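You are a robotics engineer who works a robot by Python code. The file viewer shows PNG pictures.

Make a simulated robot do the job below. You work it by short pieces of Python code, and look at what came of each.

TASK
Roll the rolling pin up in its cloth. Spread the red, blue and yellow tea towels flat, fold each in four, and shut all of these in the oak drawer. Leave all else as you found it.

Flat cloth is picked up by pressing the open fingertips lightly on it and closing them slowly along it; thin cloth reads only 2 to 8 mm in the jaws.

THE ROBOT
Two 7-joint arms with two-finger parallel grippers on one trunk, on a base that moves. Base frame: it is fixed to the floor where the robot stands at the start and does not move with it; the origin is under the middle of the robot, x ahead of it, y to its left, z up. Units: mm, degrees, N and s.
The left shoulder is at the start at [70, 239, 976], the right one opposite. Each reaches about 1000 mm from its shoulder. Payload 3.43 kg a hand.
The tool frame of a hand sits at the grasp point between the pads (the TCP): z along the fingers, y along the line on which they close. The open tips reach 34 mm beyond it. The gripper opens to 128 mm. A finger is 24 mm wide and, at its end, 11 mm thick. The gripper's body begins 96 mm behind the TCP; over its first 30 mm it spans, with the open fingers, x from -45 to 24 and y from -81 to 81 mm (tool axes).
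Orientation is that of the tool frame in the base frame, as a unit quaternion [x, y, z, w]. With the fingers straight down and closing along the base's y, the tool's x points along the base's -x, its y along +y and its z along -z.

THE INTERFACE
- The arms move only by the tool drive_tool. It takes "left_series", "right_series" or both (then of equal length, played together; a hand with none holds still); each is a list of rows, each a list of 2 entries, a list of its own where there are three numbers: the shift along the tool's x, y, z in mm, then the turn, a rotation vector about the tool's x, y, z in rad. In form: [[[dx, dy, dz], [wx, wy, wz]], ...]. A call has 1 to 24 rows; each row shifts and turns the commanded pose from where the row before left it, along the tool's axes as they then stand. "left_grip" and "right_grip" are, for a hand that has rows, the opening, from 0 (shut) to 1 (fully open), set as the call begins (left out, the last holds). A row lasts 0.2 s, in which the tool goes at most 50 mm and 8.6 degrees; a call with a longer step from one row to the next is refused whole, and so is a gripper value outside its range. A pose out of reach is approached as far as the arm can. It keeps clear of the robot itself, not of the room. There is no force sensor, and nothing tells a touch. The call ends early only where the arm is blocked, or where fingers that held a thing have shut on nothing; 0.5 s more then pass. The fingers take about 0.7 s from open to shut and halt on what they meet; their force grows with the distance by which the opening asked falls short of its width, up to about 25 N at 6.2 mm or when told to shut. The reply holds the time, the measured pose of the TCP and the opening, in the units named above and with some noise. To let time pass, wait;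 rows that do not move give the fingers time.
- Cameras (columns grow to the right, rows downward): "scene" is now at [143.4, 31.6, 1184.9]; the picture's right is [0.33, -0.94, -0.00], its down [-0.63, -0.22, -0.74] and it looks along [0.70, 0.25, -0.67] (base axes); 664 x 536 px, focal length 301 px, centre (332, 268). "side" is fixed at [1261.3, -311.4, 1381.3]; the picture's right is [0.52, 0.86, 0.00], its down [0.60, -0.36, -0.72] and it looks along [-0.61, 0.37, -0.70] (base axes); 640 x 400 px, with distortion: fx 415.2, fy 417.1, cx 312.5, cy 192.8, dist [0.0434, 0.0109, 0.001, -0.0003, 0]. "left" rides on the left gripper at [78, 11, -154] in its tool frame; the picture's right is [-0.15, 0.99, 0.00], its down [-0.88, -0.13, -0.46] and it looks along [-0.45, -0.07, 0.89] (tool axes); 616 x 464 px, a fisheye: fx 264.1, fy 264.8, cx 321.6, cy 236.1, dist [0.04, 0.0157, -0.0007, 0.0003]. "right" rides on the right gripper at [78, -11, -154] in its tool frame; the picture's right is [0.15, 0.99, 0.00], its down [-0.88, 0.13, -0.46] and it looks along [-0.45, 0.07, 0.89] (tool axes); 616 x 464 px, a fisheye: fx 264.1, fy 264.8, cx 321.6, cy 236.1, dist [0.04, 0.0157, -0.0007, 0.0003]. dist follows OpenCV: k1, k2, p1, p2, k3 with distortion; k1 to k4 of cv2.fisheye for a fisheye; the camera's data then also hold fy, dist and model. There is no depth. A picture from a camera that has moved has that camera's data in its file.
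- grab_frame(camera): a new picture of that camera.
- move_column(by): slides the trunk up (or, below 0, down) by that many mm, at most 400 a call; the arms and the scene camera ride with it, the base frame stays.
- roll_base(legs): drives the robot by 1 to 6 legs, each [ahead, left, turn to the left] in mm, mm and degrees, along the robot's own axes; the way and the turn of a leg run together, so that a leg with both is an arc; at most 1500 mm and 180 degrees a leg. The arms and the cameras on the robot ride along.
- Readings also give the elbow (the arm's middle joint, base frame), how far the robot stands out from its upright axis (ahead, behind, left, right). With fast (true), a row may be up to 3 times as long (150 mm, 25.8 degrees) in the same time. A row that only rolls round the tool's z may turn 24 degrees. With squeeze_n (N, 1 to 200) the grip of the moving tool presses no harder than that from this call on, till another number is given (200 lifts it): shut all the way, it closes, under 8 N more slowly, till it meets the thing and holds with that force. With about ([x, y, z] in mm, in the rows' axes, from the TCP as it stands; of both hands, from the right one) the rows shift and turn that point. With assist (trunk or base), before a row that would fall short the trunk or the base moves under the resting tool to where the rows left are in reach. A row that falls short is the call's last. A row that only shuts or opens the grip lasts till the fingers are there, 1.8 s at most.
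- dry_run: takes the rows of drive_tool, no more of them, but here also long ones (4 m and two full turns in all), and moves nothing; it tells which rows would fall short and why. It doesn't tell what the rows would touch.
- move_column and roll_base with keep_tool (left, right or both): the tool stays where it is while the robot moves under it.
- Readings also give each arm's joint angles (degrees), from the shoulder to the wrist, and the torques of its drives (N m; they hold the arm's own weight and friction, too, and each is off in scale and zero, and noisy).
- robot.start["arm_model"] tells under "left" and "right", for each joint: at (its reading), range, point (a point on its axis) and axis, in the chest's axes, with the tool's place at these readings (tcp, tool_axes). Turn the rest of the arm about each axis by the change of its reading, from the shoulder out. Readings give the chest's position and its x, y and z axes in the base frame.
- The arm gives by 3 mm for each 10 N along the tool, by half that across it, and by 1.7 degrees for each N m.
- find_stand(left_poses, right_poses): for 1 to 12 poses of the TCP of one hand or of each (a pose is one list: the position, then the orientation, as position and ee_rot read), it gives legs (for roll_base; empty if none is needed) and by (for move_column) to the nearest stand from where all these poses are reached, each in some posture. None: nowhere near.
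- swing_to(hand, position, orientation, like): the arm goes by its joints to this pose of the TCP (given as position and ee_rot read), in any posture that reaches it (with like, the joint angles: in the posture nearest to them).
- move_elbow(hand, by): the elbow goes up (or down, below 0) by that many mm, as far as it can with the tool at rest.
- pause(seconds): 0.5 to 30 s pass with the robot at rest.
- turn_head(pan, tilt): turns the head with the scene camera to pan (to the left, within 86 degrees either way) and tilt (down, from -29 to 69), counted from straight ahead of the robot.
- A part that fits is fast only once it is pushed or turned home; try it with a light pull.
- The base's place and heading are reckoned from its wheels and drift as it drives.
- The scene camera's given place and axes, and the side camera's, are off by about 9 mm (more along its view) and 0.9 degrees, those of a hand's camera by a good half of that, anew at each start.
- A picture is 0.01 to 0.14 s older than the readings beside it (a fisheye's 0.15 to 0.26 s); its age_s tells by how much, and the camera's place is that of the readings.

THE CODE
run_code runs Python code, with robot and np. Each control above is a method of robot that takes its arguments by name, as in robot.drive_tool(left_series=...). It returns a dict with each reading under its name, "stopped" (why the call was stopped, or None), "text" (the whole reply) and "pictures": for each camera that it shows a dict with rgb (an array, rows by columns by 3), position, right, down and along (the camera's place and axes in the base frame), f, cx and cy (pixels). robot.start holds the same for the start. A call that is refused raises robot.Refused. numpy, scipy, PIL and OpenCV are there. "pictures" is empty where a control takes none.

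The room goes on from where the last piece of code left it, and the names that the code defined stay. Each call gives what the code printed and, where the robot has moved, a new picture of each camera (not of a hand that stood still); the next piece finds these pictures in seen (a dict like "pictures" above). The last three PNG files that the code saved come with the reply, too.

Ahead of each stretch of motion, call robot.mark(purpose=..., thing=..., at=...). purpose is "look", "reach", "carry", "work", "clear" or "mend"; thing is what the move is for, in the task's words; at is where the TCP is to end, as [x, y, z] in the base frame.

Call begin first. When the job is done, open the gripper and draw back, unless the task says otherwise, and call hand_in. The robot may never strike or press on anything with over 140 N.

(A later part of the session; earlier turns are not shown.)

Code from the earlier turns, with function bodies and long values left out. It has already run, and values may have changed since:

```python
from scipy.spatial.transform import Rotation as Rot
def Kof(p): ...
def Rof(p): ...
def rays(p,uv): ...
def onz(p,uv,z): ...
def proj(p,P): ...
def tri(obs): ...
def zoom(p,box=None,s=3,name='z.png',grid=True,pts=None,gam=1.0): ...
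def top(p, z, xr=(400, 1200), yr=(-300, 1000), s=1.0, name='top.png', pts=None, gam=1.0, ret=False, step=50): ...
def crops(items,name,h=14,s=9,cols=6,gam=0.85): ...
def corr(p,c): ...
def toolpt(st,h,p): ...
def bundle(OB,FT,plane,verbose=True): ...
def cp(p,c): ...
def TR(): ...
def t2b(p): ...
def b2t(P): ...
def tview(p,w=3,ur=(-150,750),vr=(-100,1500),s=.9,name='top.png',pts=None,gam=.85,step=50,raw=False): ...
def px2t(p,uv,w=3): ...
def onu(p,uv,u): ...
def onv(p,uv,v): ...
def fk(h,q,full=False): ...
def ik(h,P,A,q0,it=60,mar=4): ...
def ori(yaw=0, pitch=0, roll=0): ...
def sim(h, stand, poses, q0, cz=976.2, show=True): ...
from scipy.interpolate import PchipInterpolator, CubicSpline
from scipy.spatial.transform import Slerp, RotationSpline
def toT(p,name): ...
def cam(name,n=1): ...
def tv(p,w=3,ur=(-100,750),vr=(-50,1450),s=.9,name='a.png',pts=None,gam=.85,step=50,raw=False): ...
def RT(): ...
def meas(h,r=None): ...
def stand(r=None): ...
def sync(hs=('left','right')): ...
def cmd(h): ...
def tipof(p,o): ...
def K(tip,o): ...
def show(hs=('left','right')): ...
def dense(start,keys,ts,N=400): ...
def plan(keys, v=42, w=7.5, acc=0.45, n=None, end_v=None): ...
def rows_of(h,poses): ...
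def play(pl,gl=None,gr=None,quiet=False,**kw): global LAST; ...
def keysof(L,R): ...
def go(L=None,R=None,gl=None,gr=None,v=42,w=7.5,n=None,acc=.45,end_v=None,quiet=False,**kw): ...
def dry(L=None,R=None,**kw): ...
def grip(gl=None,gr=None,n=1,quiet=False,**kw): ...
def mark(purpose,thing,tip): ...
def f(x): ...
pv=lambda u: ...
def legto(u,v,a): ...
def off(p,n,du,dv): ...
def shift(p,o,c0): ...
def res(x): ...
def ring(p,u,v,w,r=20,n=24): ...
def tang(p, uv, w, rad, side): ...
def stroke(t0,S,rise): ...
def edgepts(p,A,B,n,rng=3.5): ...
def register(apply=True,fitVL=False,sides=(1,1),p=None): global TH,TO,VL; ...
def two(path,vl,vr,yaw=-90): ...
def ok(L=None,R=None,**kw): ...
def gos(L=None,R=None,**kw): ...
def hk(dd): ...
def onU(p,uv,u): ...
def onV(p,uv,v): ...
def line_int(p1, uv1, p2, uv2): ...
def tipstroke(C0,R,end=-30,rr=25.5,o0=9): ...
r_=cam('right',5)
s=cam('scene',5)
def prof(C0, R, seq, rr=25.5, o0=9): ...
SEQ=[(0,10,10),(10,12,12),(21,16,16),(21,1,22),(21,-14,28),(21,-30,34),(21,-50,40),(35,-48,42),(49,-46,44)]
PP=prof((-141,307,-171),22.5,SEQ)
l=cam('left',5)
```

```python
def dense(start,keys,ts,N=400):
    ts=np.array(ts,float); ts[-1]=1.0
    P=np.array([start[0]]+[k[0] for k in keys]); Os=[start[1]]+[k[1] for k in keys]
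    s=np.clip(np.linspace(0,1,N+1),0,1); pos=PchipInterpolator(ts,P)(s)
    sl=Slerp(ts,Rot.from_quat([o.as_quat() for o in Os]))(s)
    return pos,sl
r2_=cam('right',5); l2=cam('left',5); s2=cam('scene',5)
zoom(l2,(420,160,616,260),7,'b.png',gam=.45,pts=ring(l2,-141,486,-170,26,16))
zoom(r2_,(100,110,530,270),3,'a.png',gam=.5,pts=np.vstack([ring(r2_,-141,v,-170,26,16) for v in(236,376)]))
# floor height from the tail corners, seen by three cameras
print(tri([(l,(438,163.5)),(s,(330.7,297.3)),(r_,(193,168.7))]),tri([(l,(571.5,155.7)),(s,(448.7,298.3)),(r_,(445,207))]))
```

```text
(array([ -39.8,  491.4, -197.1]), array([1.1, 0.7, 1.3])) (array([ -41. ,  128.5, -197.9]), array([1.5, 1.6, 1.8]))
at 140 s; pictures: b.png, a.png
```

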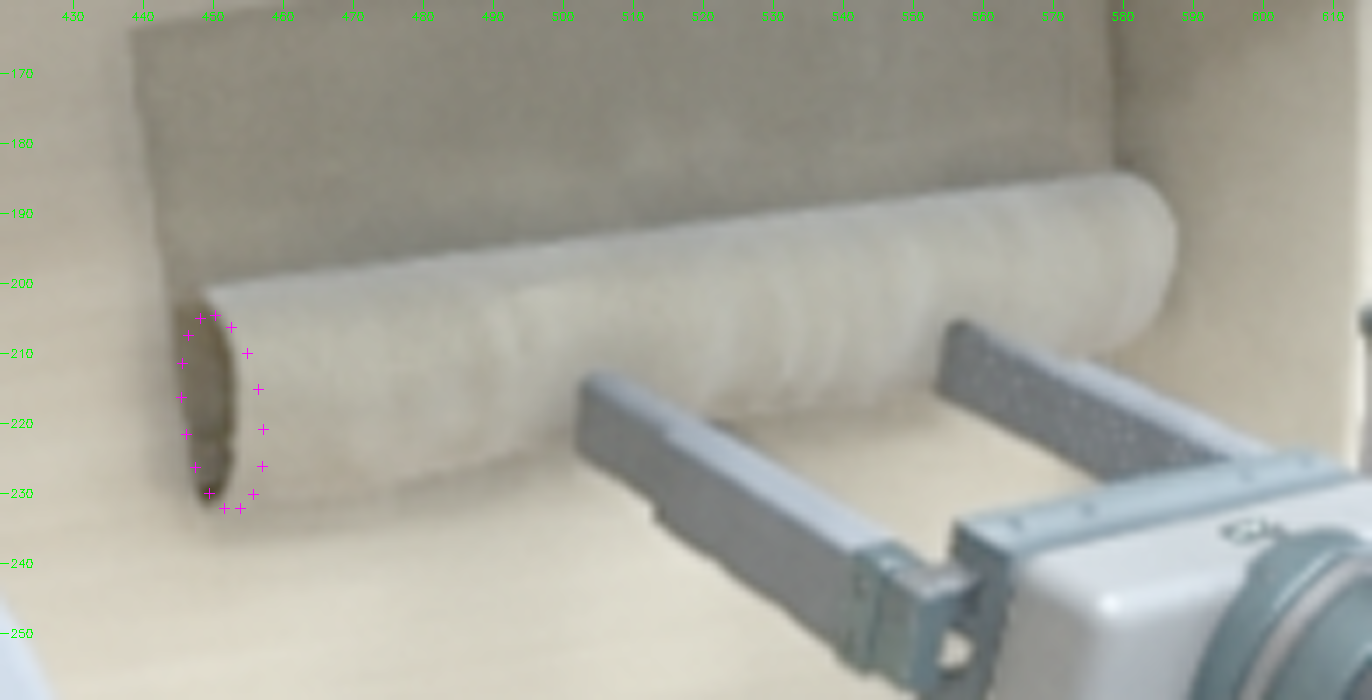

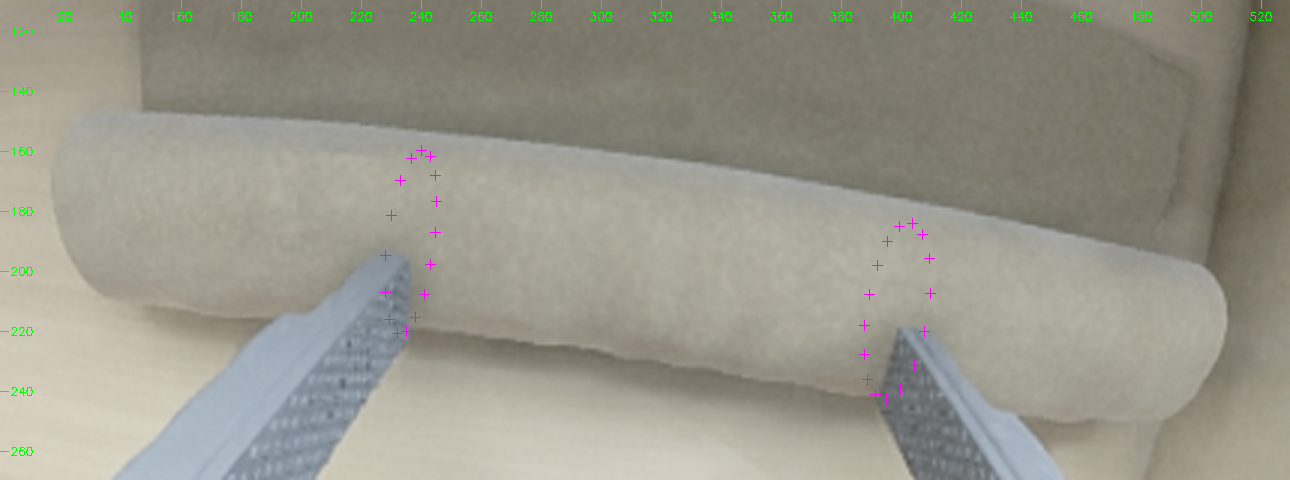

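```python
PP=prof((-139,307,-175.5),22.5,SEQ)
gos(R=[K(PP[0][0],PP[0][1])],v=3)
```

```text
3 rows
right tip [-150.9  307.3 -151.7] err [0.7 0.2 3.2] [ 0.1 -0.3  0.1] gap 128.0 q [90, 32, -123, 99, -107, 54, 76] tq [22.91, -0.33, 7.69, -0.44, -0.25, 0.14, 0.06]
stand [-785.2  497.2   -0.1] chest [-202.0, -76.2, 1113.2] t 140.9
at 141 s; pictures: scene, side
```

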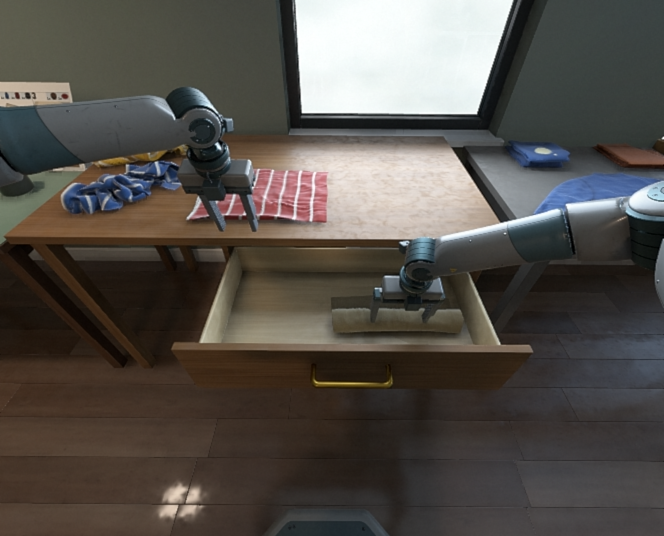

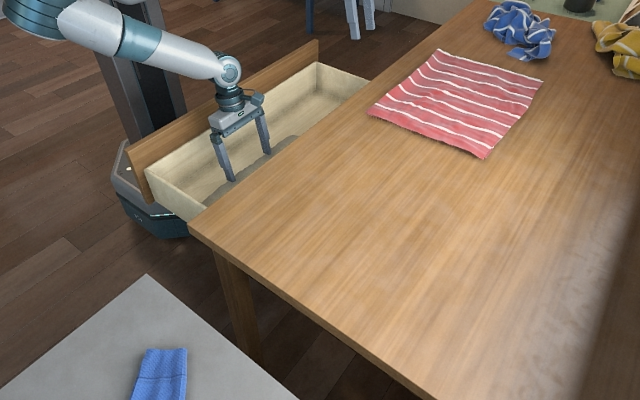

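```python
PP=prof((-139,307,-175),22.7,SEQ)
mark('mend','rolled-up rolling pin',K(PP[-1][0],PP[-1][1])[0])
gos(R=[K(p[0],p[1]) for p in PP[1:]],v=11,w=4)
l=cam('left',5); zoom(l,(420,130,616,240),7,'b.png',gam=.45,pts=ring(l,-63,490,-173,26,16))
```

```text
15 rows
right tip [ -16.8  307.3 -168.3] err [1.9 0.3 2.7] [-0.   0.   0.1] gap 128.0 q [79, 30, -120, 91, -159, 51, 104] tq [22.97, 1.32, 7.16, 0.71, 0.12, 0.17, -0.12]
stand [-785.2  497.2   -0.1] chest [-201.6, -75.9, 1116.3] t 144.4
at 144 s; pictures: scene, right, side, b.png
```

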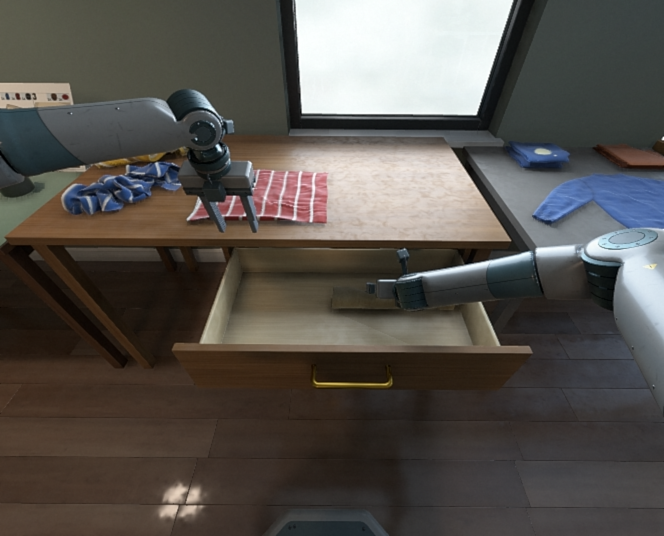

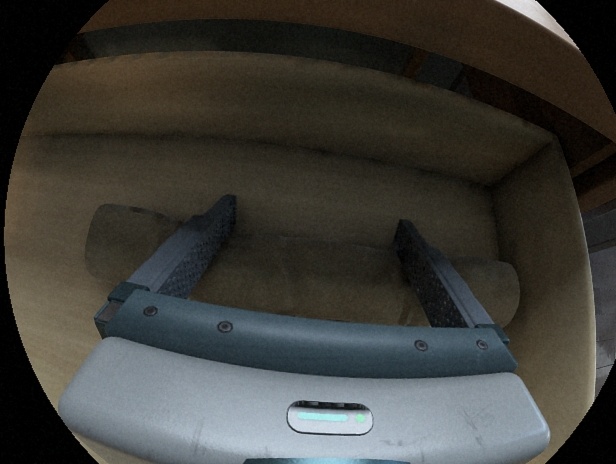

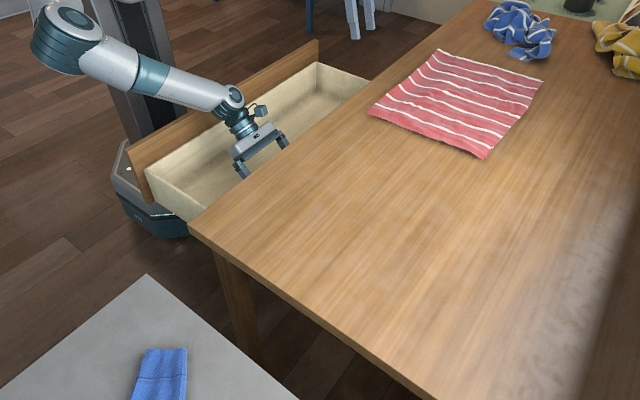

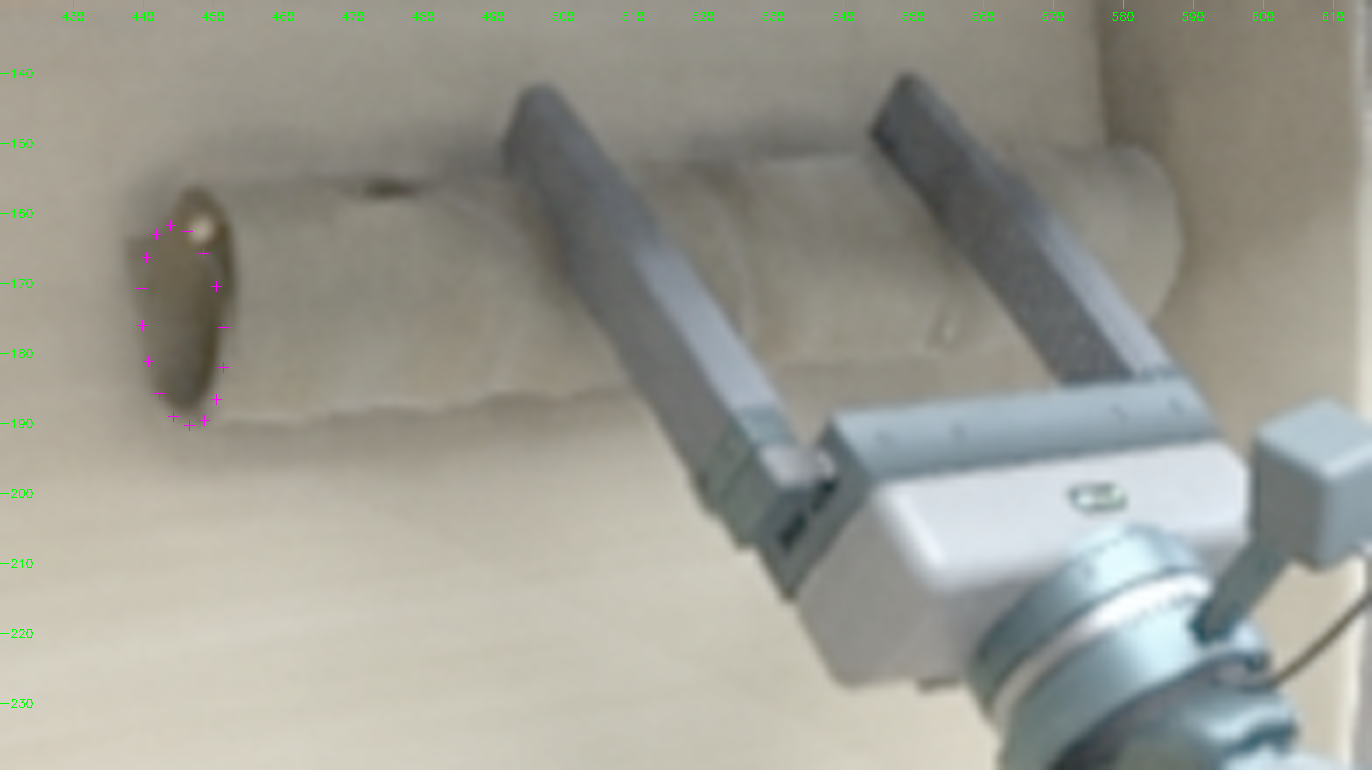

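```python
tp,o_,_=PP[-1]; n44=np.array([np.cos(np.radians(44)),0,np.sin(np.radians(44))])
mark('clear','rolled-up rolling pin',K(tp+16*n44,o_)[0])
gos(R=[K(tp+16*n44,o_)],v=3)
l=cam('left',5); zoom(l,(420,130,616,240),7,'b.png',gam=.45,pts=ring(l,-63,490,-173,26,16))
```

```text
7 rows
right tip [  -6.8  307.2 -160.6] err [ 0.4  0.2 -0.6] [-0.1  0.1  0. ] gap 128.0 q [80, 30, -120, 90, -157, 50, 102] tq [28.45, 1.11, 9.08, -0.57, -0.74, 0.38, -0.03]
stand [-785.2  497.2   -0.1] chest [-201.2, -75.9, 1116.3] t 146.1
at 146 s; pictures: scene, right, side, b.png
```

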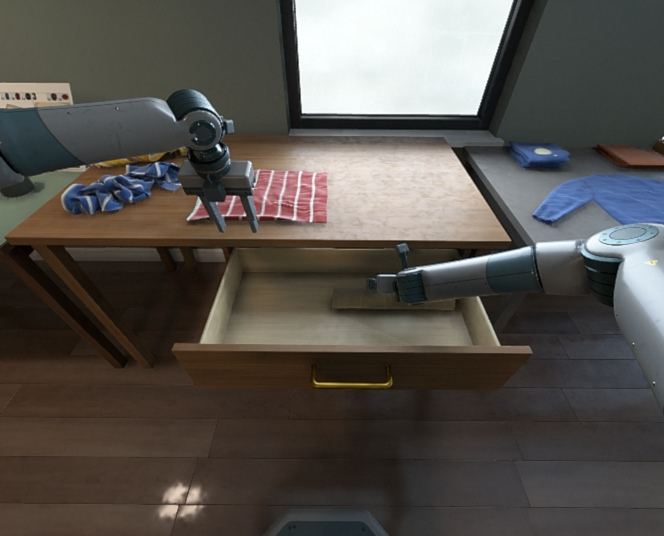

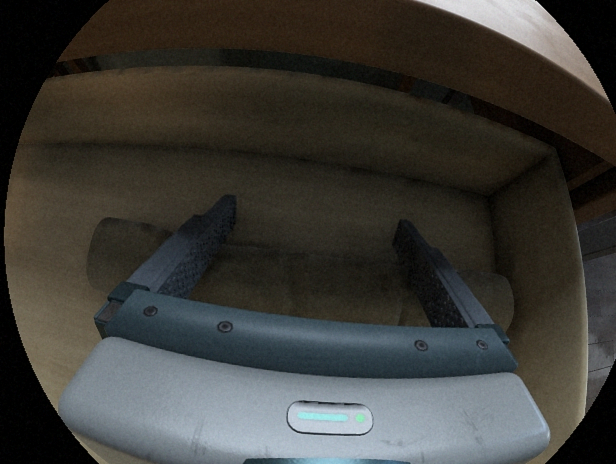

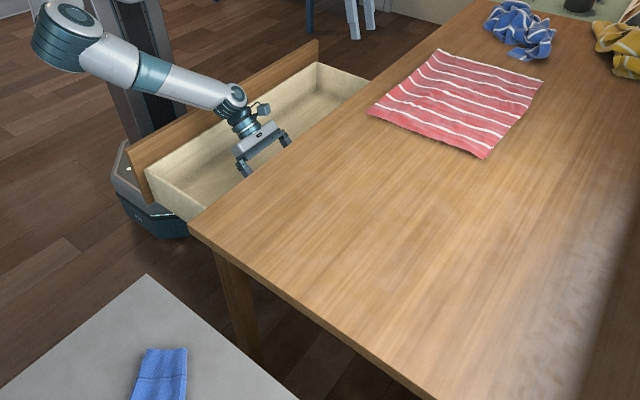

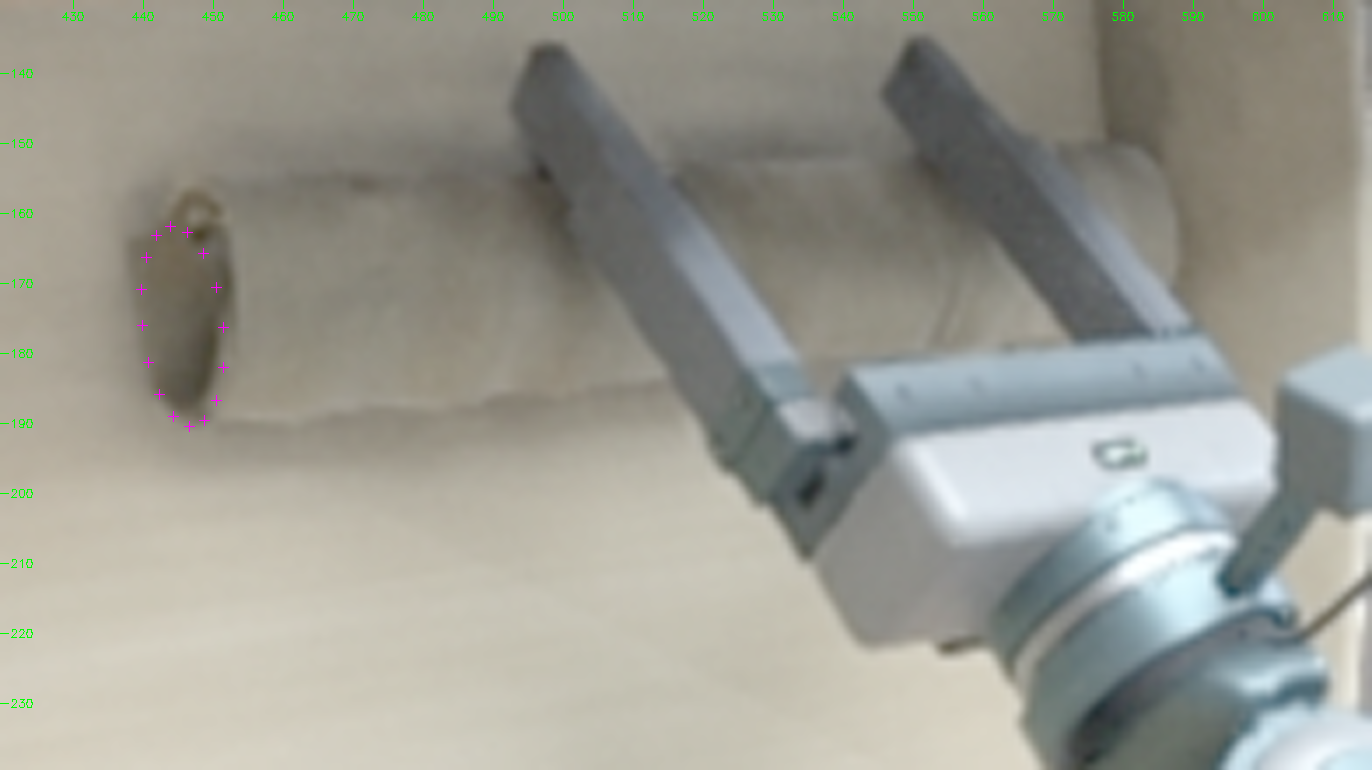

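```python
mark('mend','rolled-up rolling pin',(-64,309,-148))
O15=ori(-90,0,15); z15=O15.apply([0,0,1]); c_=np.array([-57.5,309,-173.])
gos(R=[K((-8,307,-128),ori(-180,-42)),K((-60,308,-85),ori(-165,-26)),K((-85,309,-80),ori(-125,-9,10)),K(c_-72*z15,O15)],gr=80,v=30)
l=cam('left',4); r_=cam('right',4)
zoom(l,(420,130,616,240),7,'b.png',gam=.45,pts=ring(l,-60,490,-173,26,16))
zoom(r_,(200,20,450,330),3,'a.png',gam=.5,pts=np.vstack([ring(r_,-60,v,-173,26,16) for v in(309,400)]))
tv(r_,-173,ur=(-320,80),vr=(100,700),s=1.8,name='c.png',gam=.5)
```

```text
16 rows
right tip [ -75.8  308.3 -104.1] err [ 0.3 -0.7 -0.7] [-0.  -0.  -0.2] gap 79.8 q [95, 29, -124, 91, -102, 52, -21] tq [28.8, -0.28, 9.06, -1.08, -0.47, 0.07, -0.05]
stand [-785.2  497.2   -0.1] chest [-201.0, -75.8, 1115.9] t 149.6
at 150 s; pictures: scene, right, side, b.png, a.png, c.png
```

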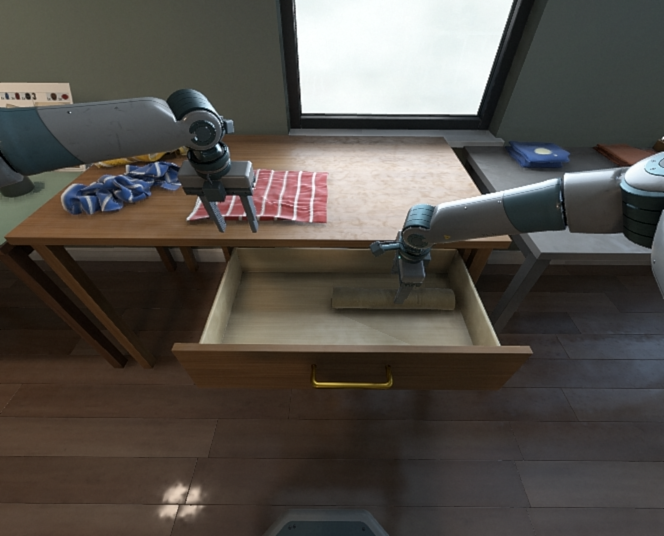

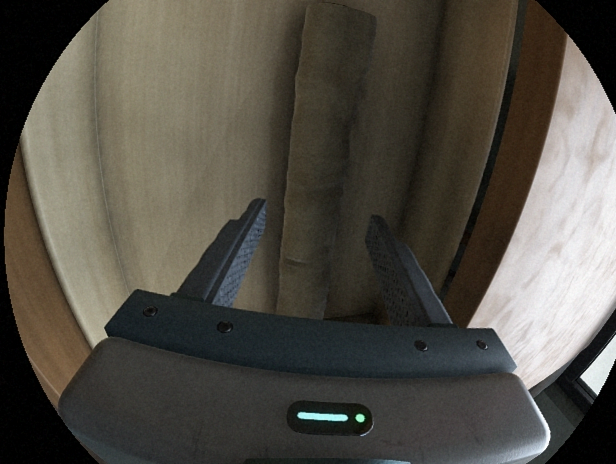

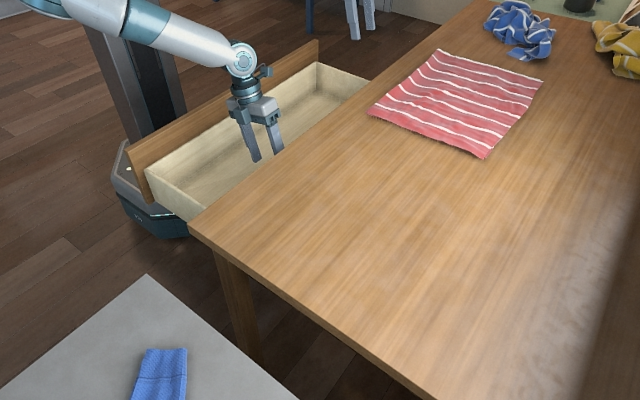

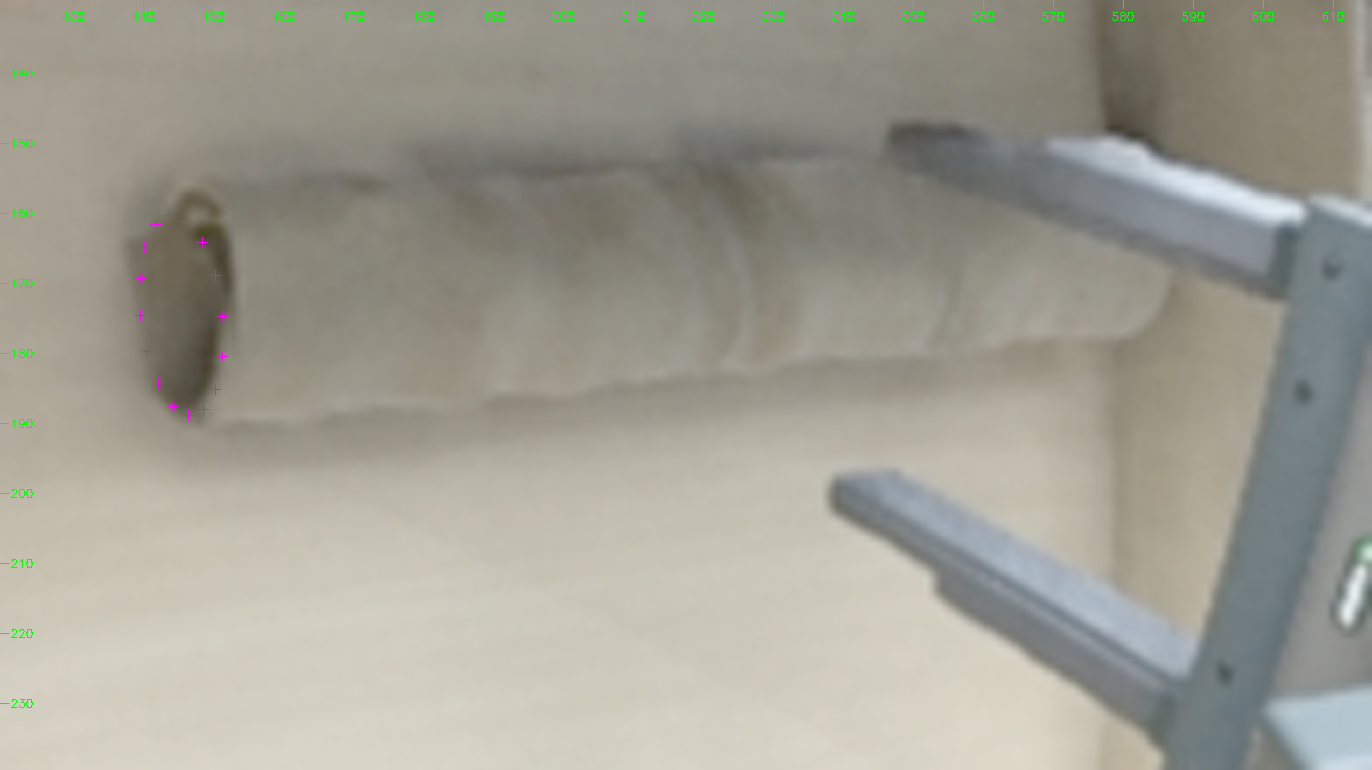

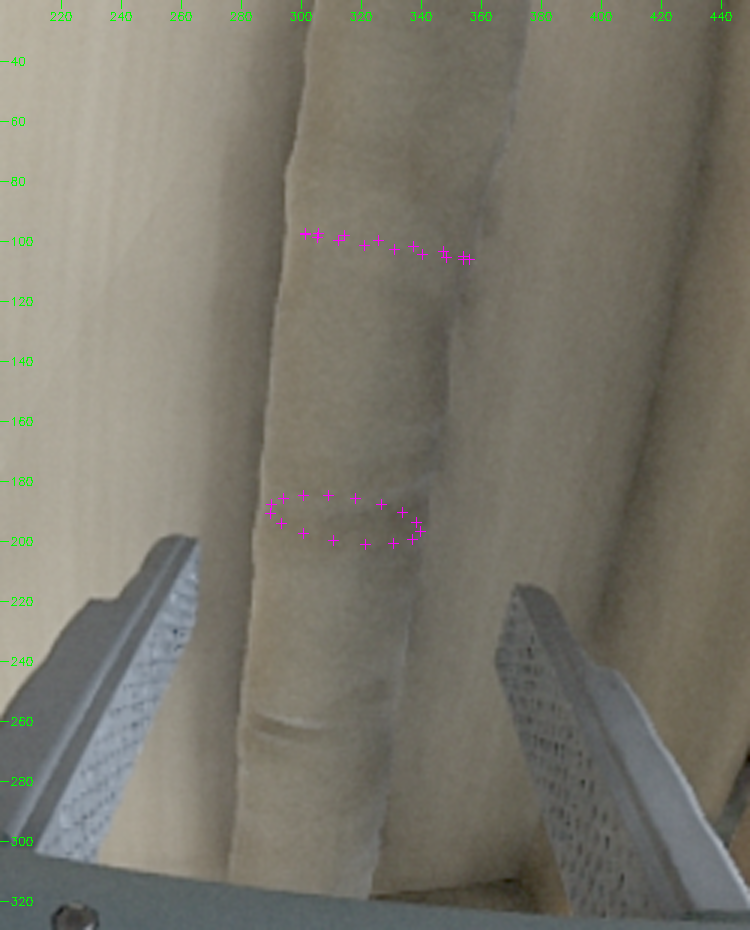

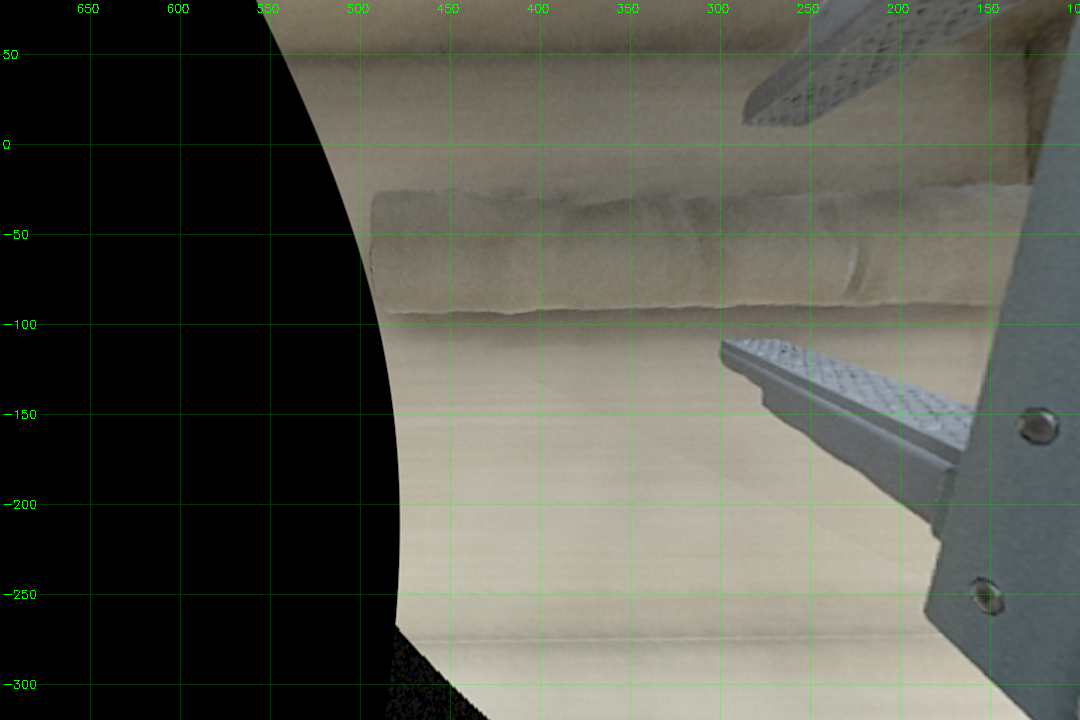

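```python
O15=ori(-89.5,0,15); z15=O15.apply([0,0,1]); c_=np.array([-60.5,310,-173.])
gos(R=[K(c_+8.5*z15,O15)],v=22,end_v=.25)
grip(gr=0,squeeze_n=25)
def rk(u,w,ro,v=305):
    o=ori(-89.6,0,ro); return K(np.array([u,v,w])+8.5*o.apply([0,0,1]),o)
mark('carry','rolled-up rolling pin',rk(-250,-173,-20,297)[0])
gos(R=[rk(-68,-150,13,309),rk(-140,-120,-3,303),rk(-205,-128,-17,298),rk(-232,-152,-20,297),rk(-246,-167,-20,297)],v=20,w=5,end_v=.25)
l=cam('left',4); r_=cam('right',4)
zoom(l,(420,200,616,320),7,'b.png',gam=.5,pts=ring(l,-246,477,-167,26,16))
zoom(r_,(150,0,480,330),3,'a.png',gam=.6,pts=proj(r_,[(-288,v,w) for v in (300,350,400,450) for w in(-197.5,-99)]))
```

```text
6 rows
right tip [ -57.9  309.3 -181.6] err [ 0.4 -0.7 -0.4] [ 0.   0.  -0.2] gap 79.8 q [86, 25, -124, 80, -104, 47, -24] tq [29.16, 0.88, 8.6, -1.26, -0.37, 0.19, 0.05]
stand [-785.2  497.2   -0.1] chest [-201.1, -75.7, 1115.9] t 151.4
1 rows
right tip [ -58.2  309.5 -182. ] err [ 0.  -0.4 -0.8] [-0.1 -0.1 -0.2] gap 48.4 q [86, 25, -124, 80, -104, 47, -24] tq [29.68, 0.31, 9.14, -1.57, -0.4, 0.22, -0.06]
stand [-785.2  497.2   -0.1] chest [-201.1, -75.8, 1115.9] t 152.6
13 rows
right tip [-249.   296.6 -175.4] err [ 0.  -0.3 -0.4] [-0.2  0.2 -0.1] gap 48.4 q [86, 29, -122, 87, -74, 67, -39] tq [29.34, 1.24, 8.86, -0.29, 0.34, 0.68, 0.04]
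stand [-785.2  497.2   -0.1] chest [-200.8, -75.9, 1115.6] t 155.7
at 156 s; pictures: scene, right, side, b.png, a.png
```

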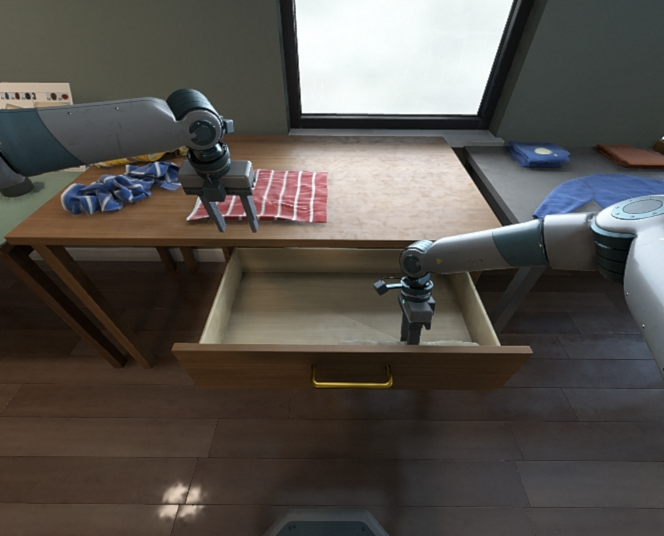

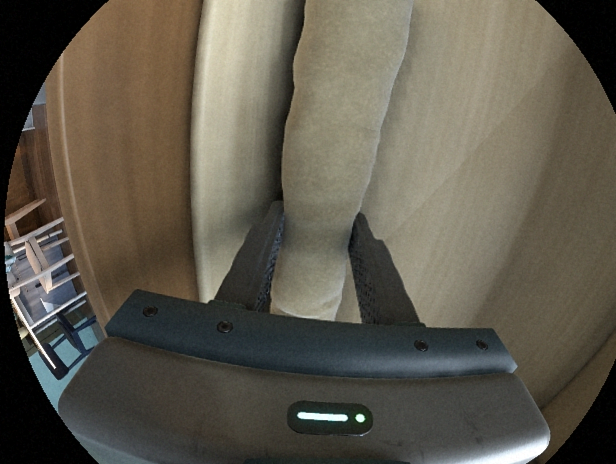

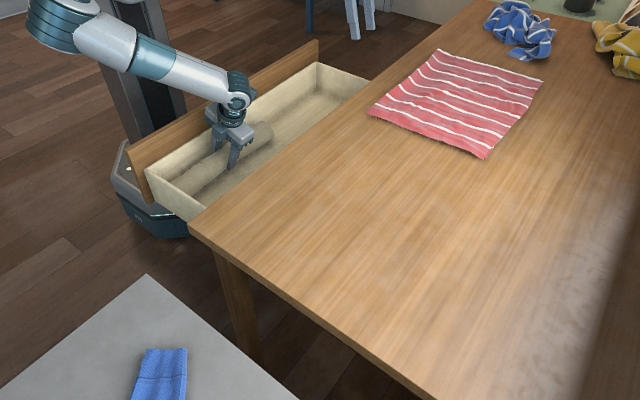

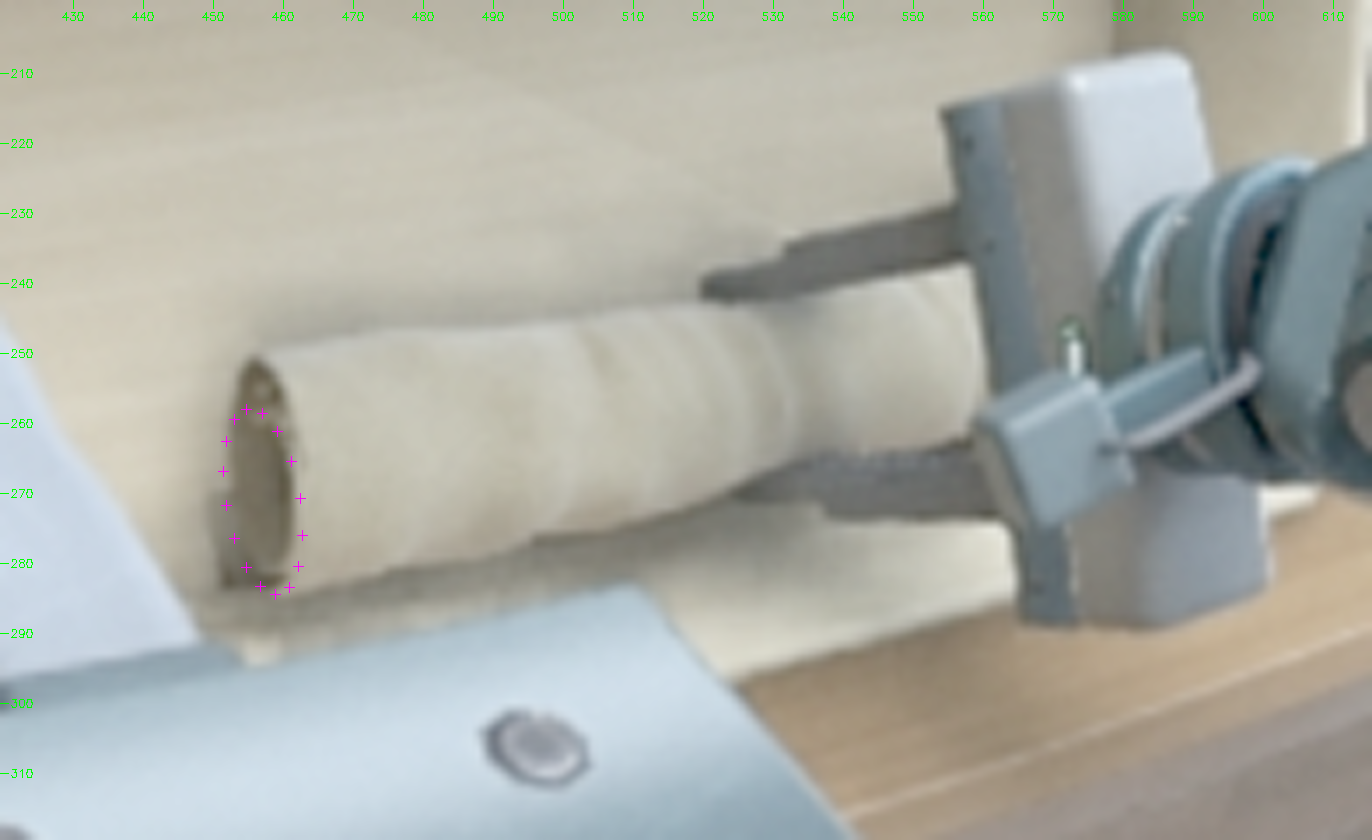

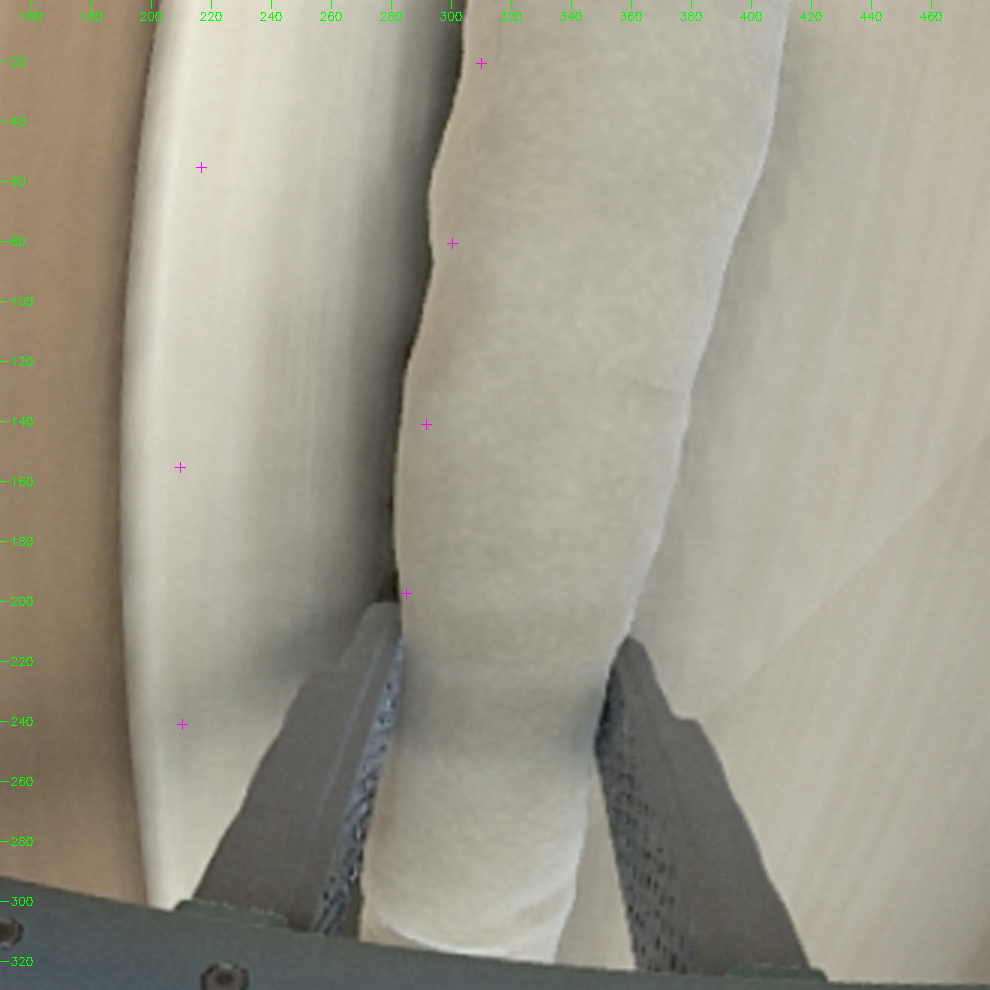

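```python
gos(R=[rk(-249,-173.7,-20,297)],v=4)
ON=ori(-89.6,0,-20); yN=ON.apply([0,1,0]); zN=ON.apply([0,0,1]); pN=rk(-249,-173.7,-20,297)[0]
mark('clear','rolled-up rolling pin',(-190,330,-40))
play({'right':[(pN+1.5*yN-.5*zN,ON),(pN+3*yN-1.5*zN,ON)]},gr=53.5,squeeze_n=200)
play({'right':[(pN+5*yN-3*zN,ON),(pN+7*yN-6*zN,ON),(pN+8*yN-14*zN,ON)]},gr=61)
l=cam('left',4); zoom(l,(420,200,616,320),7,'b.png',gam=.5,pts=ring(l,-249,477,-173,26,16))
```

```text
4 rows
right tip [-251.   296.7 -180.8] err [ 1.  -0.3  0.9] [-0.1  0.3 -0.1] gap 48.4 q [85, 29, -122, 87, -74, 67, -39] tq [28.42, 0.67, 9.21, 0.46, 0.26, 0.69, 0.04]
stand [-785.2  497.2   -0.1] chest [-200.9, -75.9, 1115.6] t 156.6
2 rows
right tip [-248.4  296.7 -181.3] err [ 0.3 -0.3 -0. ] [-0.1  0.3  0. ] gap 53.5 q [85, 29, -122, 86, -74, 67, -40] tq [27.51, 0.95, 8.89, -0.96, 0.06, 0.51, -0.07]
stand [-785.2  497.2   -0.1] chest [-201.2, -75.9, 1115.6] t 157.5
3 rows
right tip [-239.8  297.1 -171.3] err [-0.2  0.1 -0. ] [-0.1 -0.2 -0.1] gap 61.6 q [86, 29, -121, 86, -74, 68, -40] tq [28.51, 1.1, 9.01, -0.3, 0.18, 0.67, -0.08]
stand [-785.2  497.2   -0.1] chest [-201.2, -75.9, 1115.6] t 158.6
at 159 s; pictures: scene, right, side, b.png
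```

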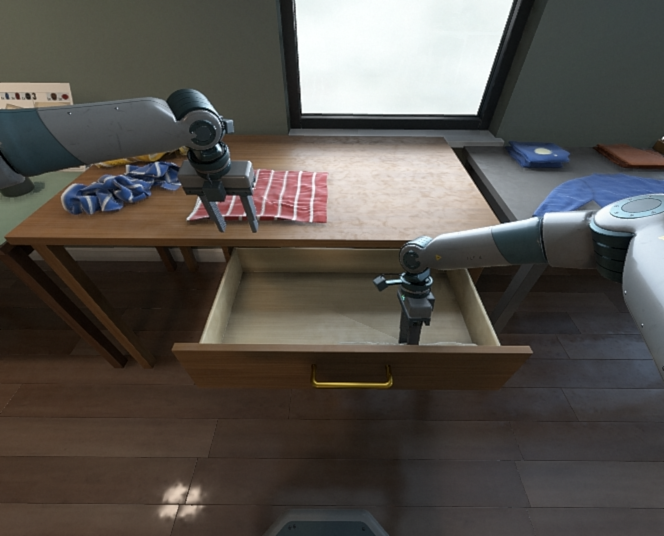

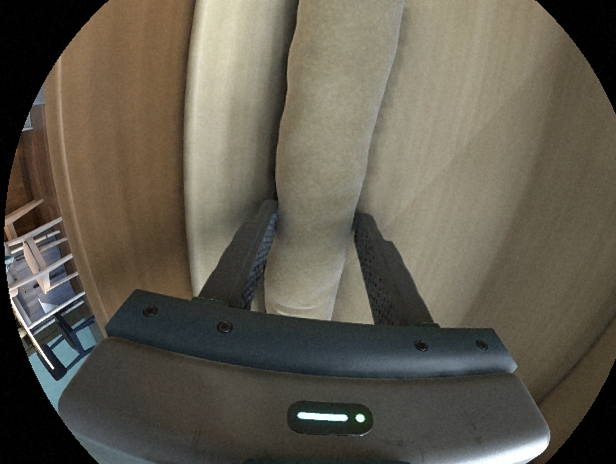

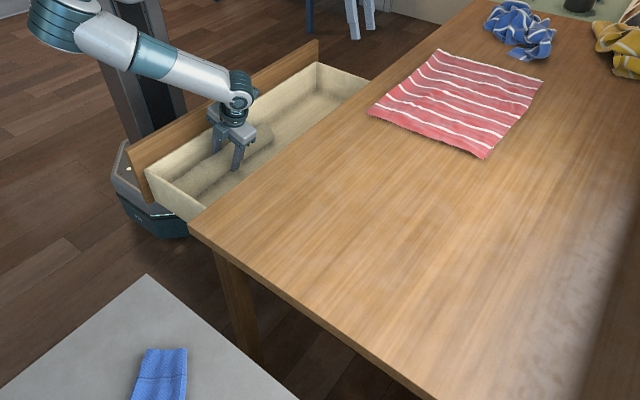

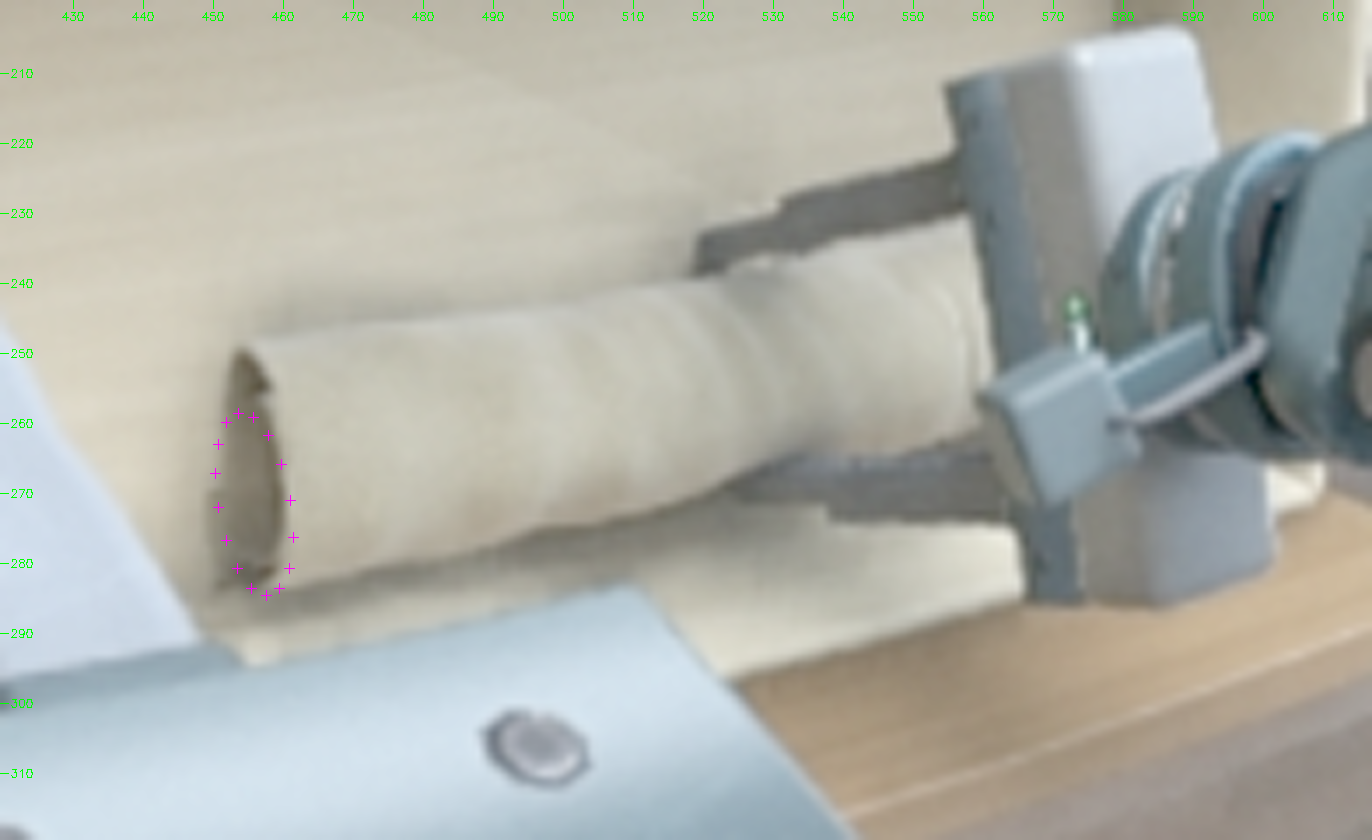

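```python
gos(R=[K((-233,297,-148),ON),K((-222,298,-115),ori(-92,0,-17))],gr=71,v=16,quiet=True)
gos(R=[K((-205,330,-10),ori(-120,0,-8)),K((-195,430,85),ori(-180))],gr=64)
l=cam('left',4); r_=cam('right',4)
zoom(l,(420,200,616,320),6,'b.png',gam=.5,pts=ring(l,-249,477,-173,26,16))
tv(r_,-173,ur=(-320,80),vr=(60,830),s=1.7,name='c.png',gam=.6)
```

```text
14 rows
right tip [-194.5  430.3   84.7] err [ 0.6  0.4 -0.3] [-0.2  0.   0. ] gap 63.6 q [117, 18, -123, 100, -67, 64, 70] tq [26.96, 0.65, 9.35, -3.26, -0.22, 0.21, -0.07]
stand [-785.2  497.2   -0.1] chest [-201.4, -75.5, 1117.2] t 163.5
at 164 s; pictures: scene, right, side, b.png, c.png
```

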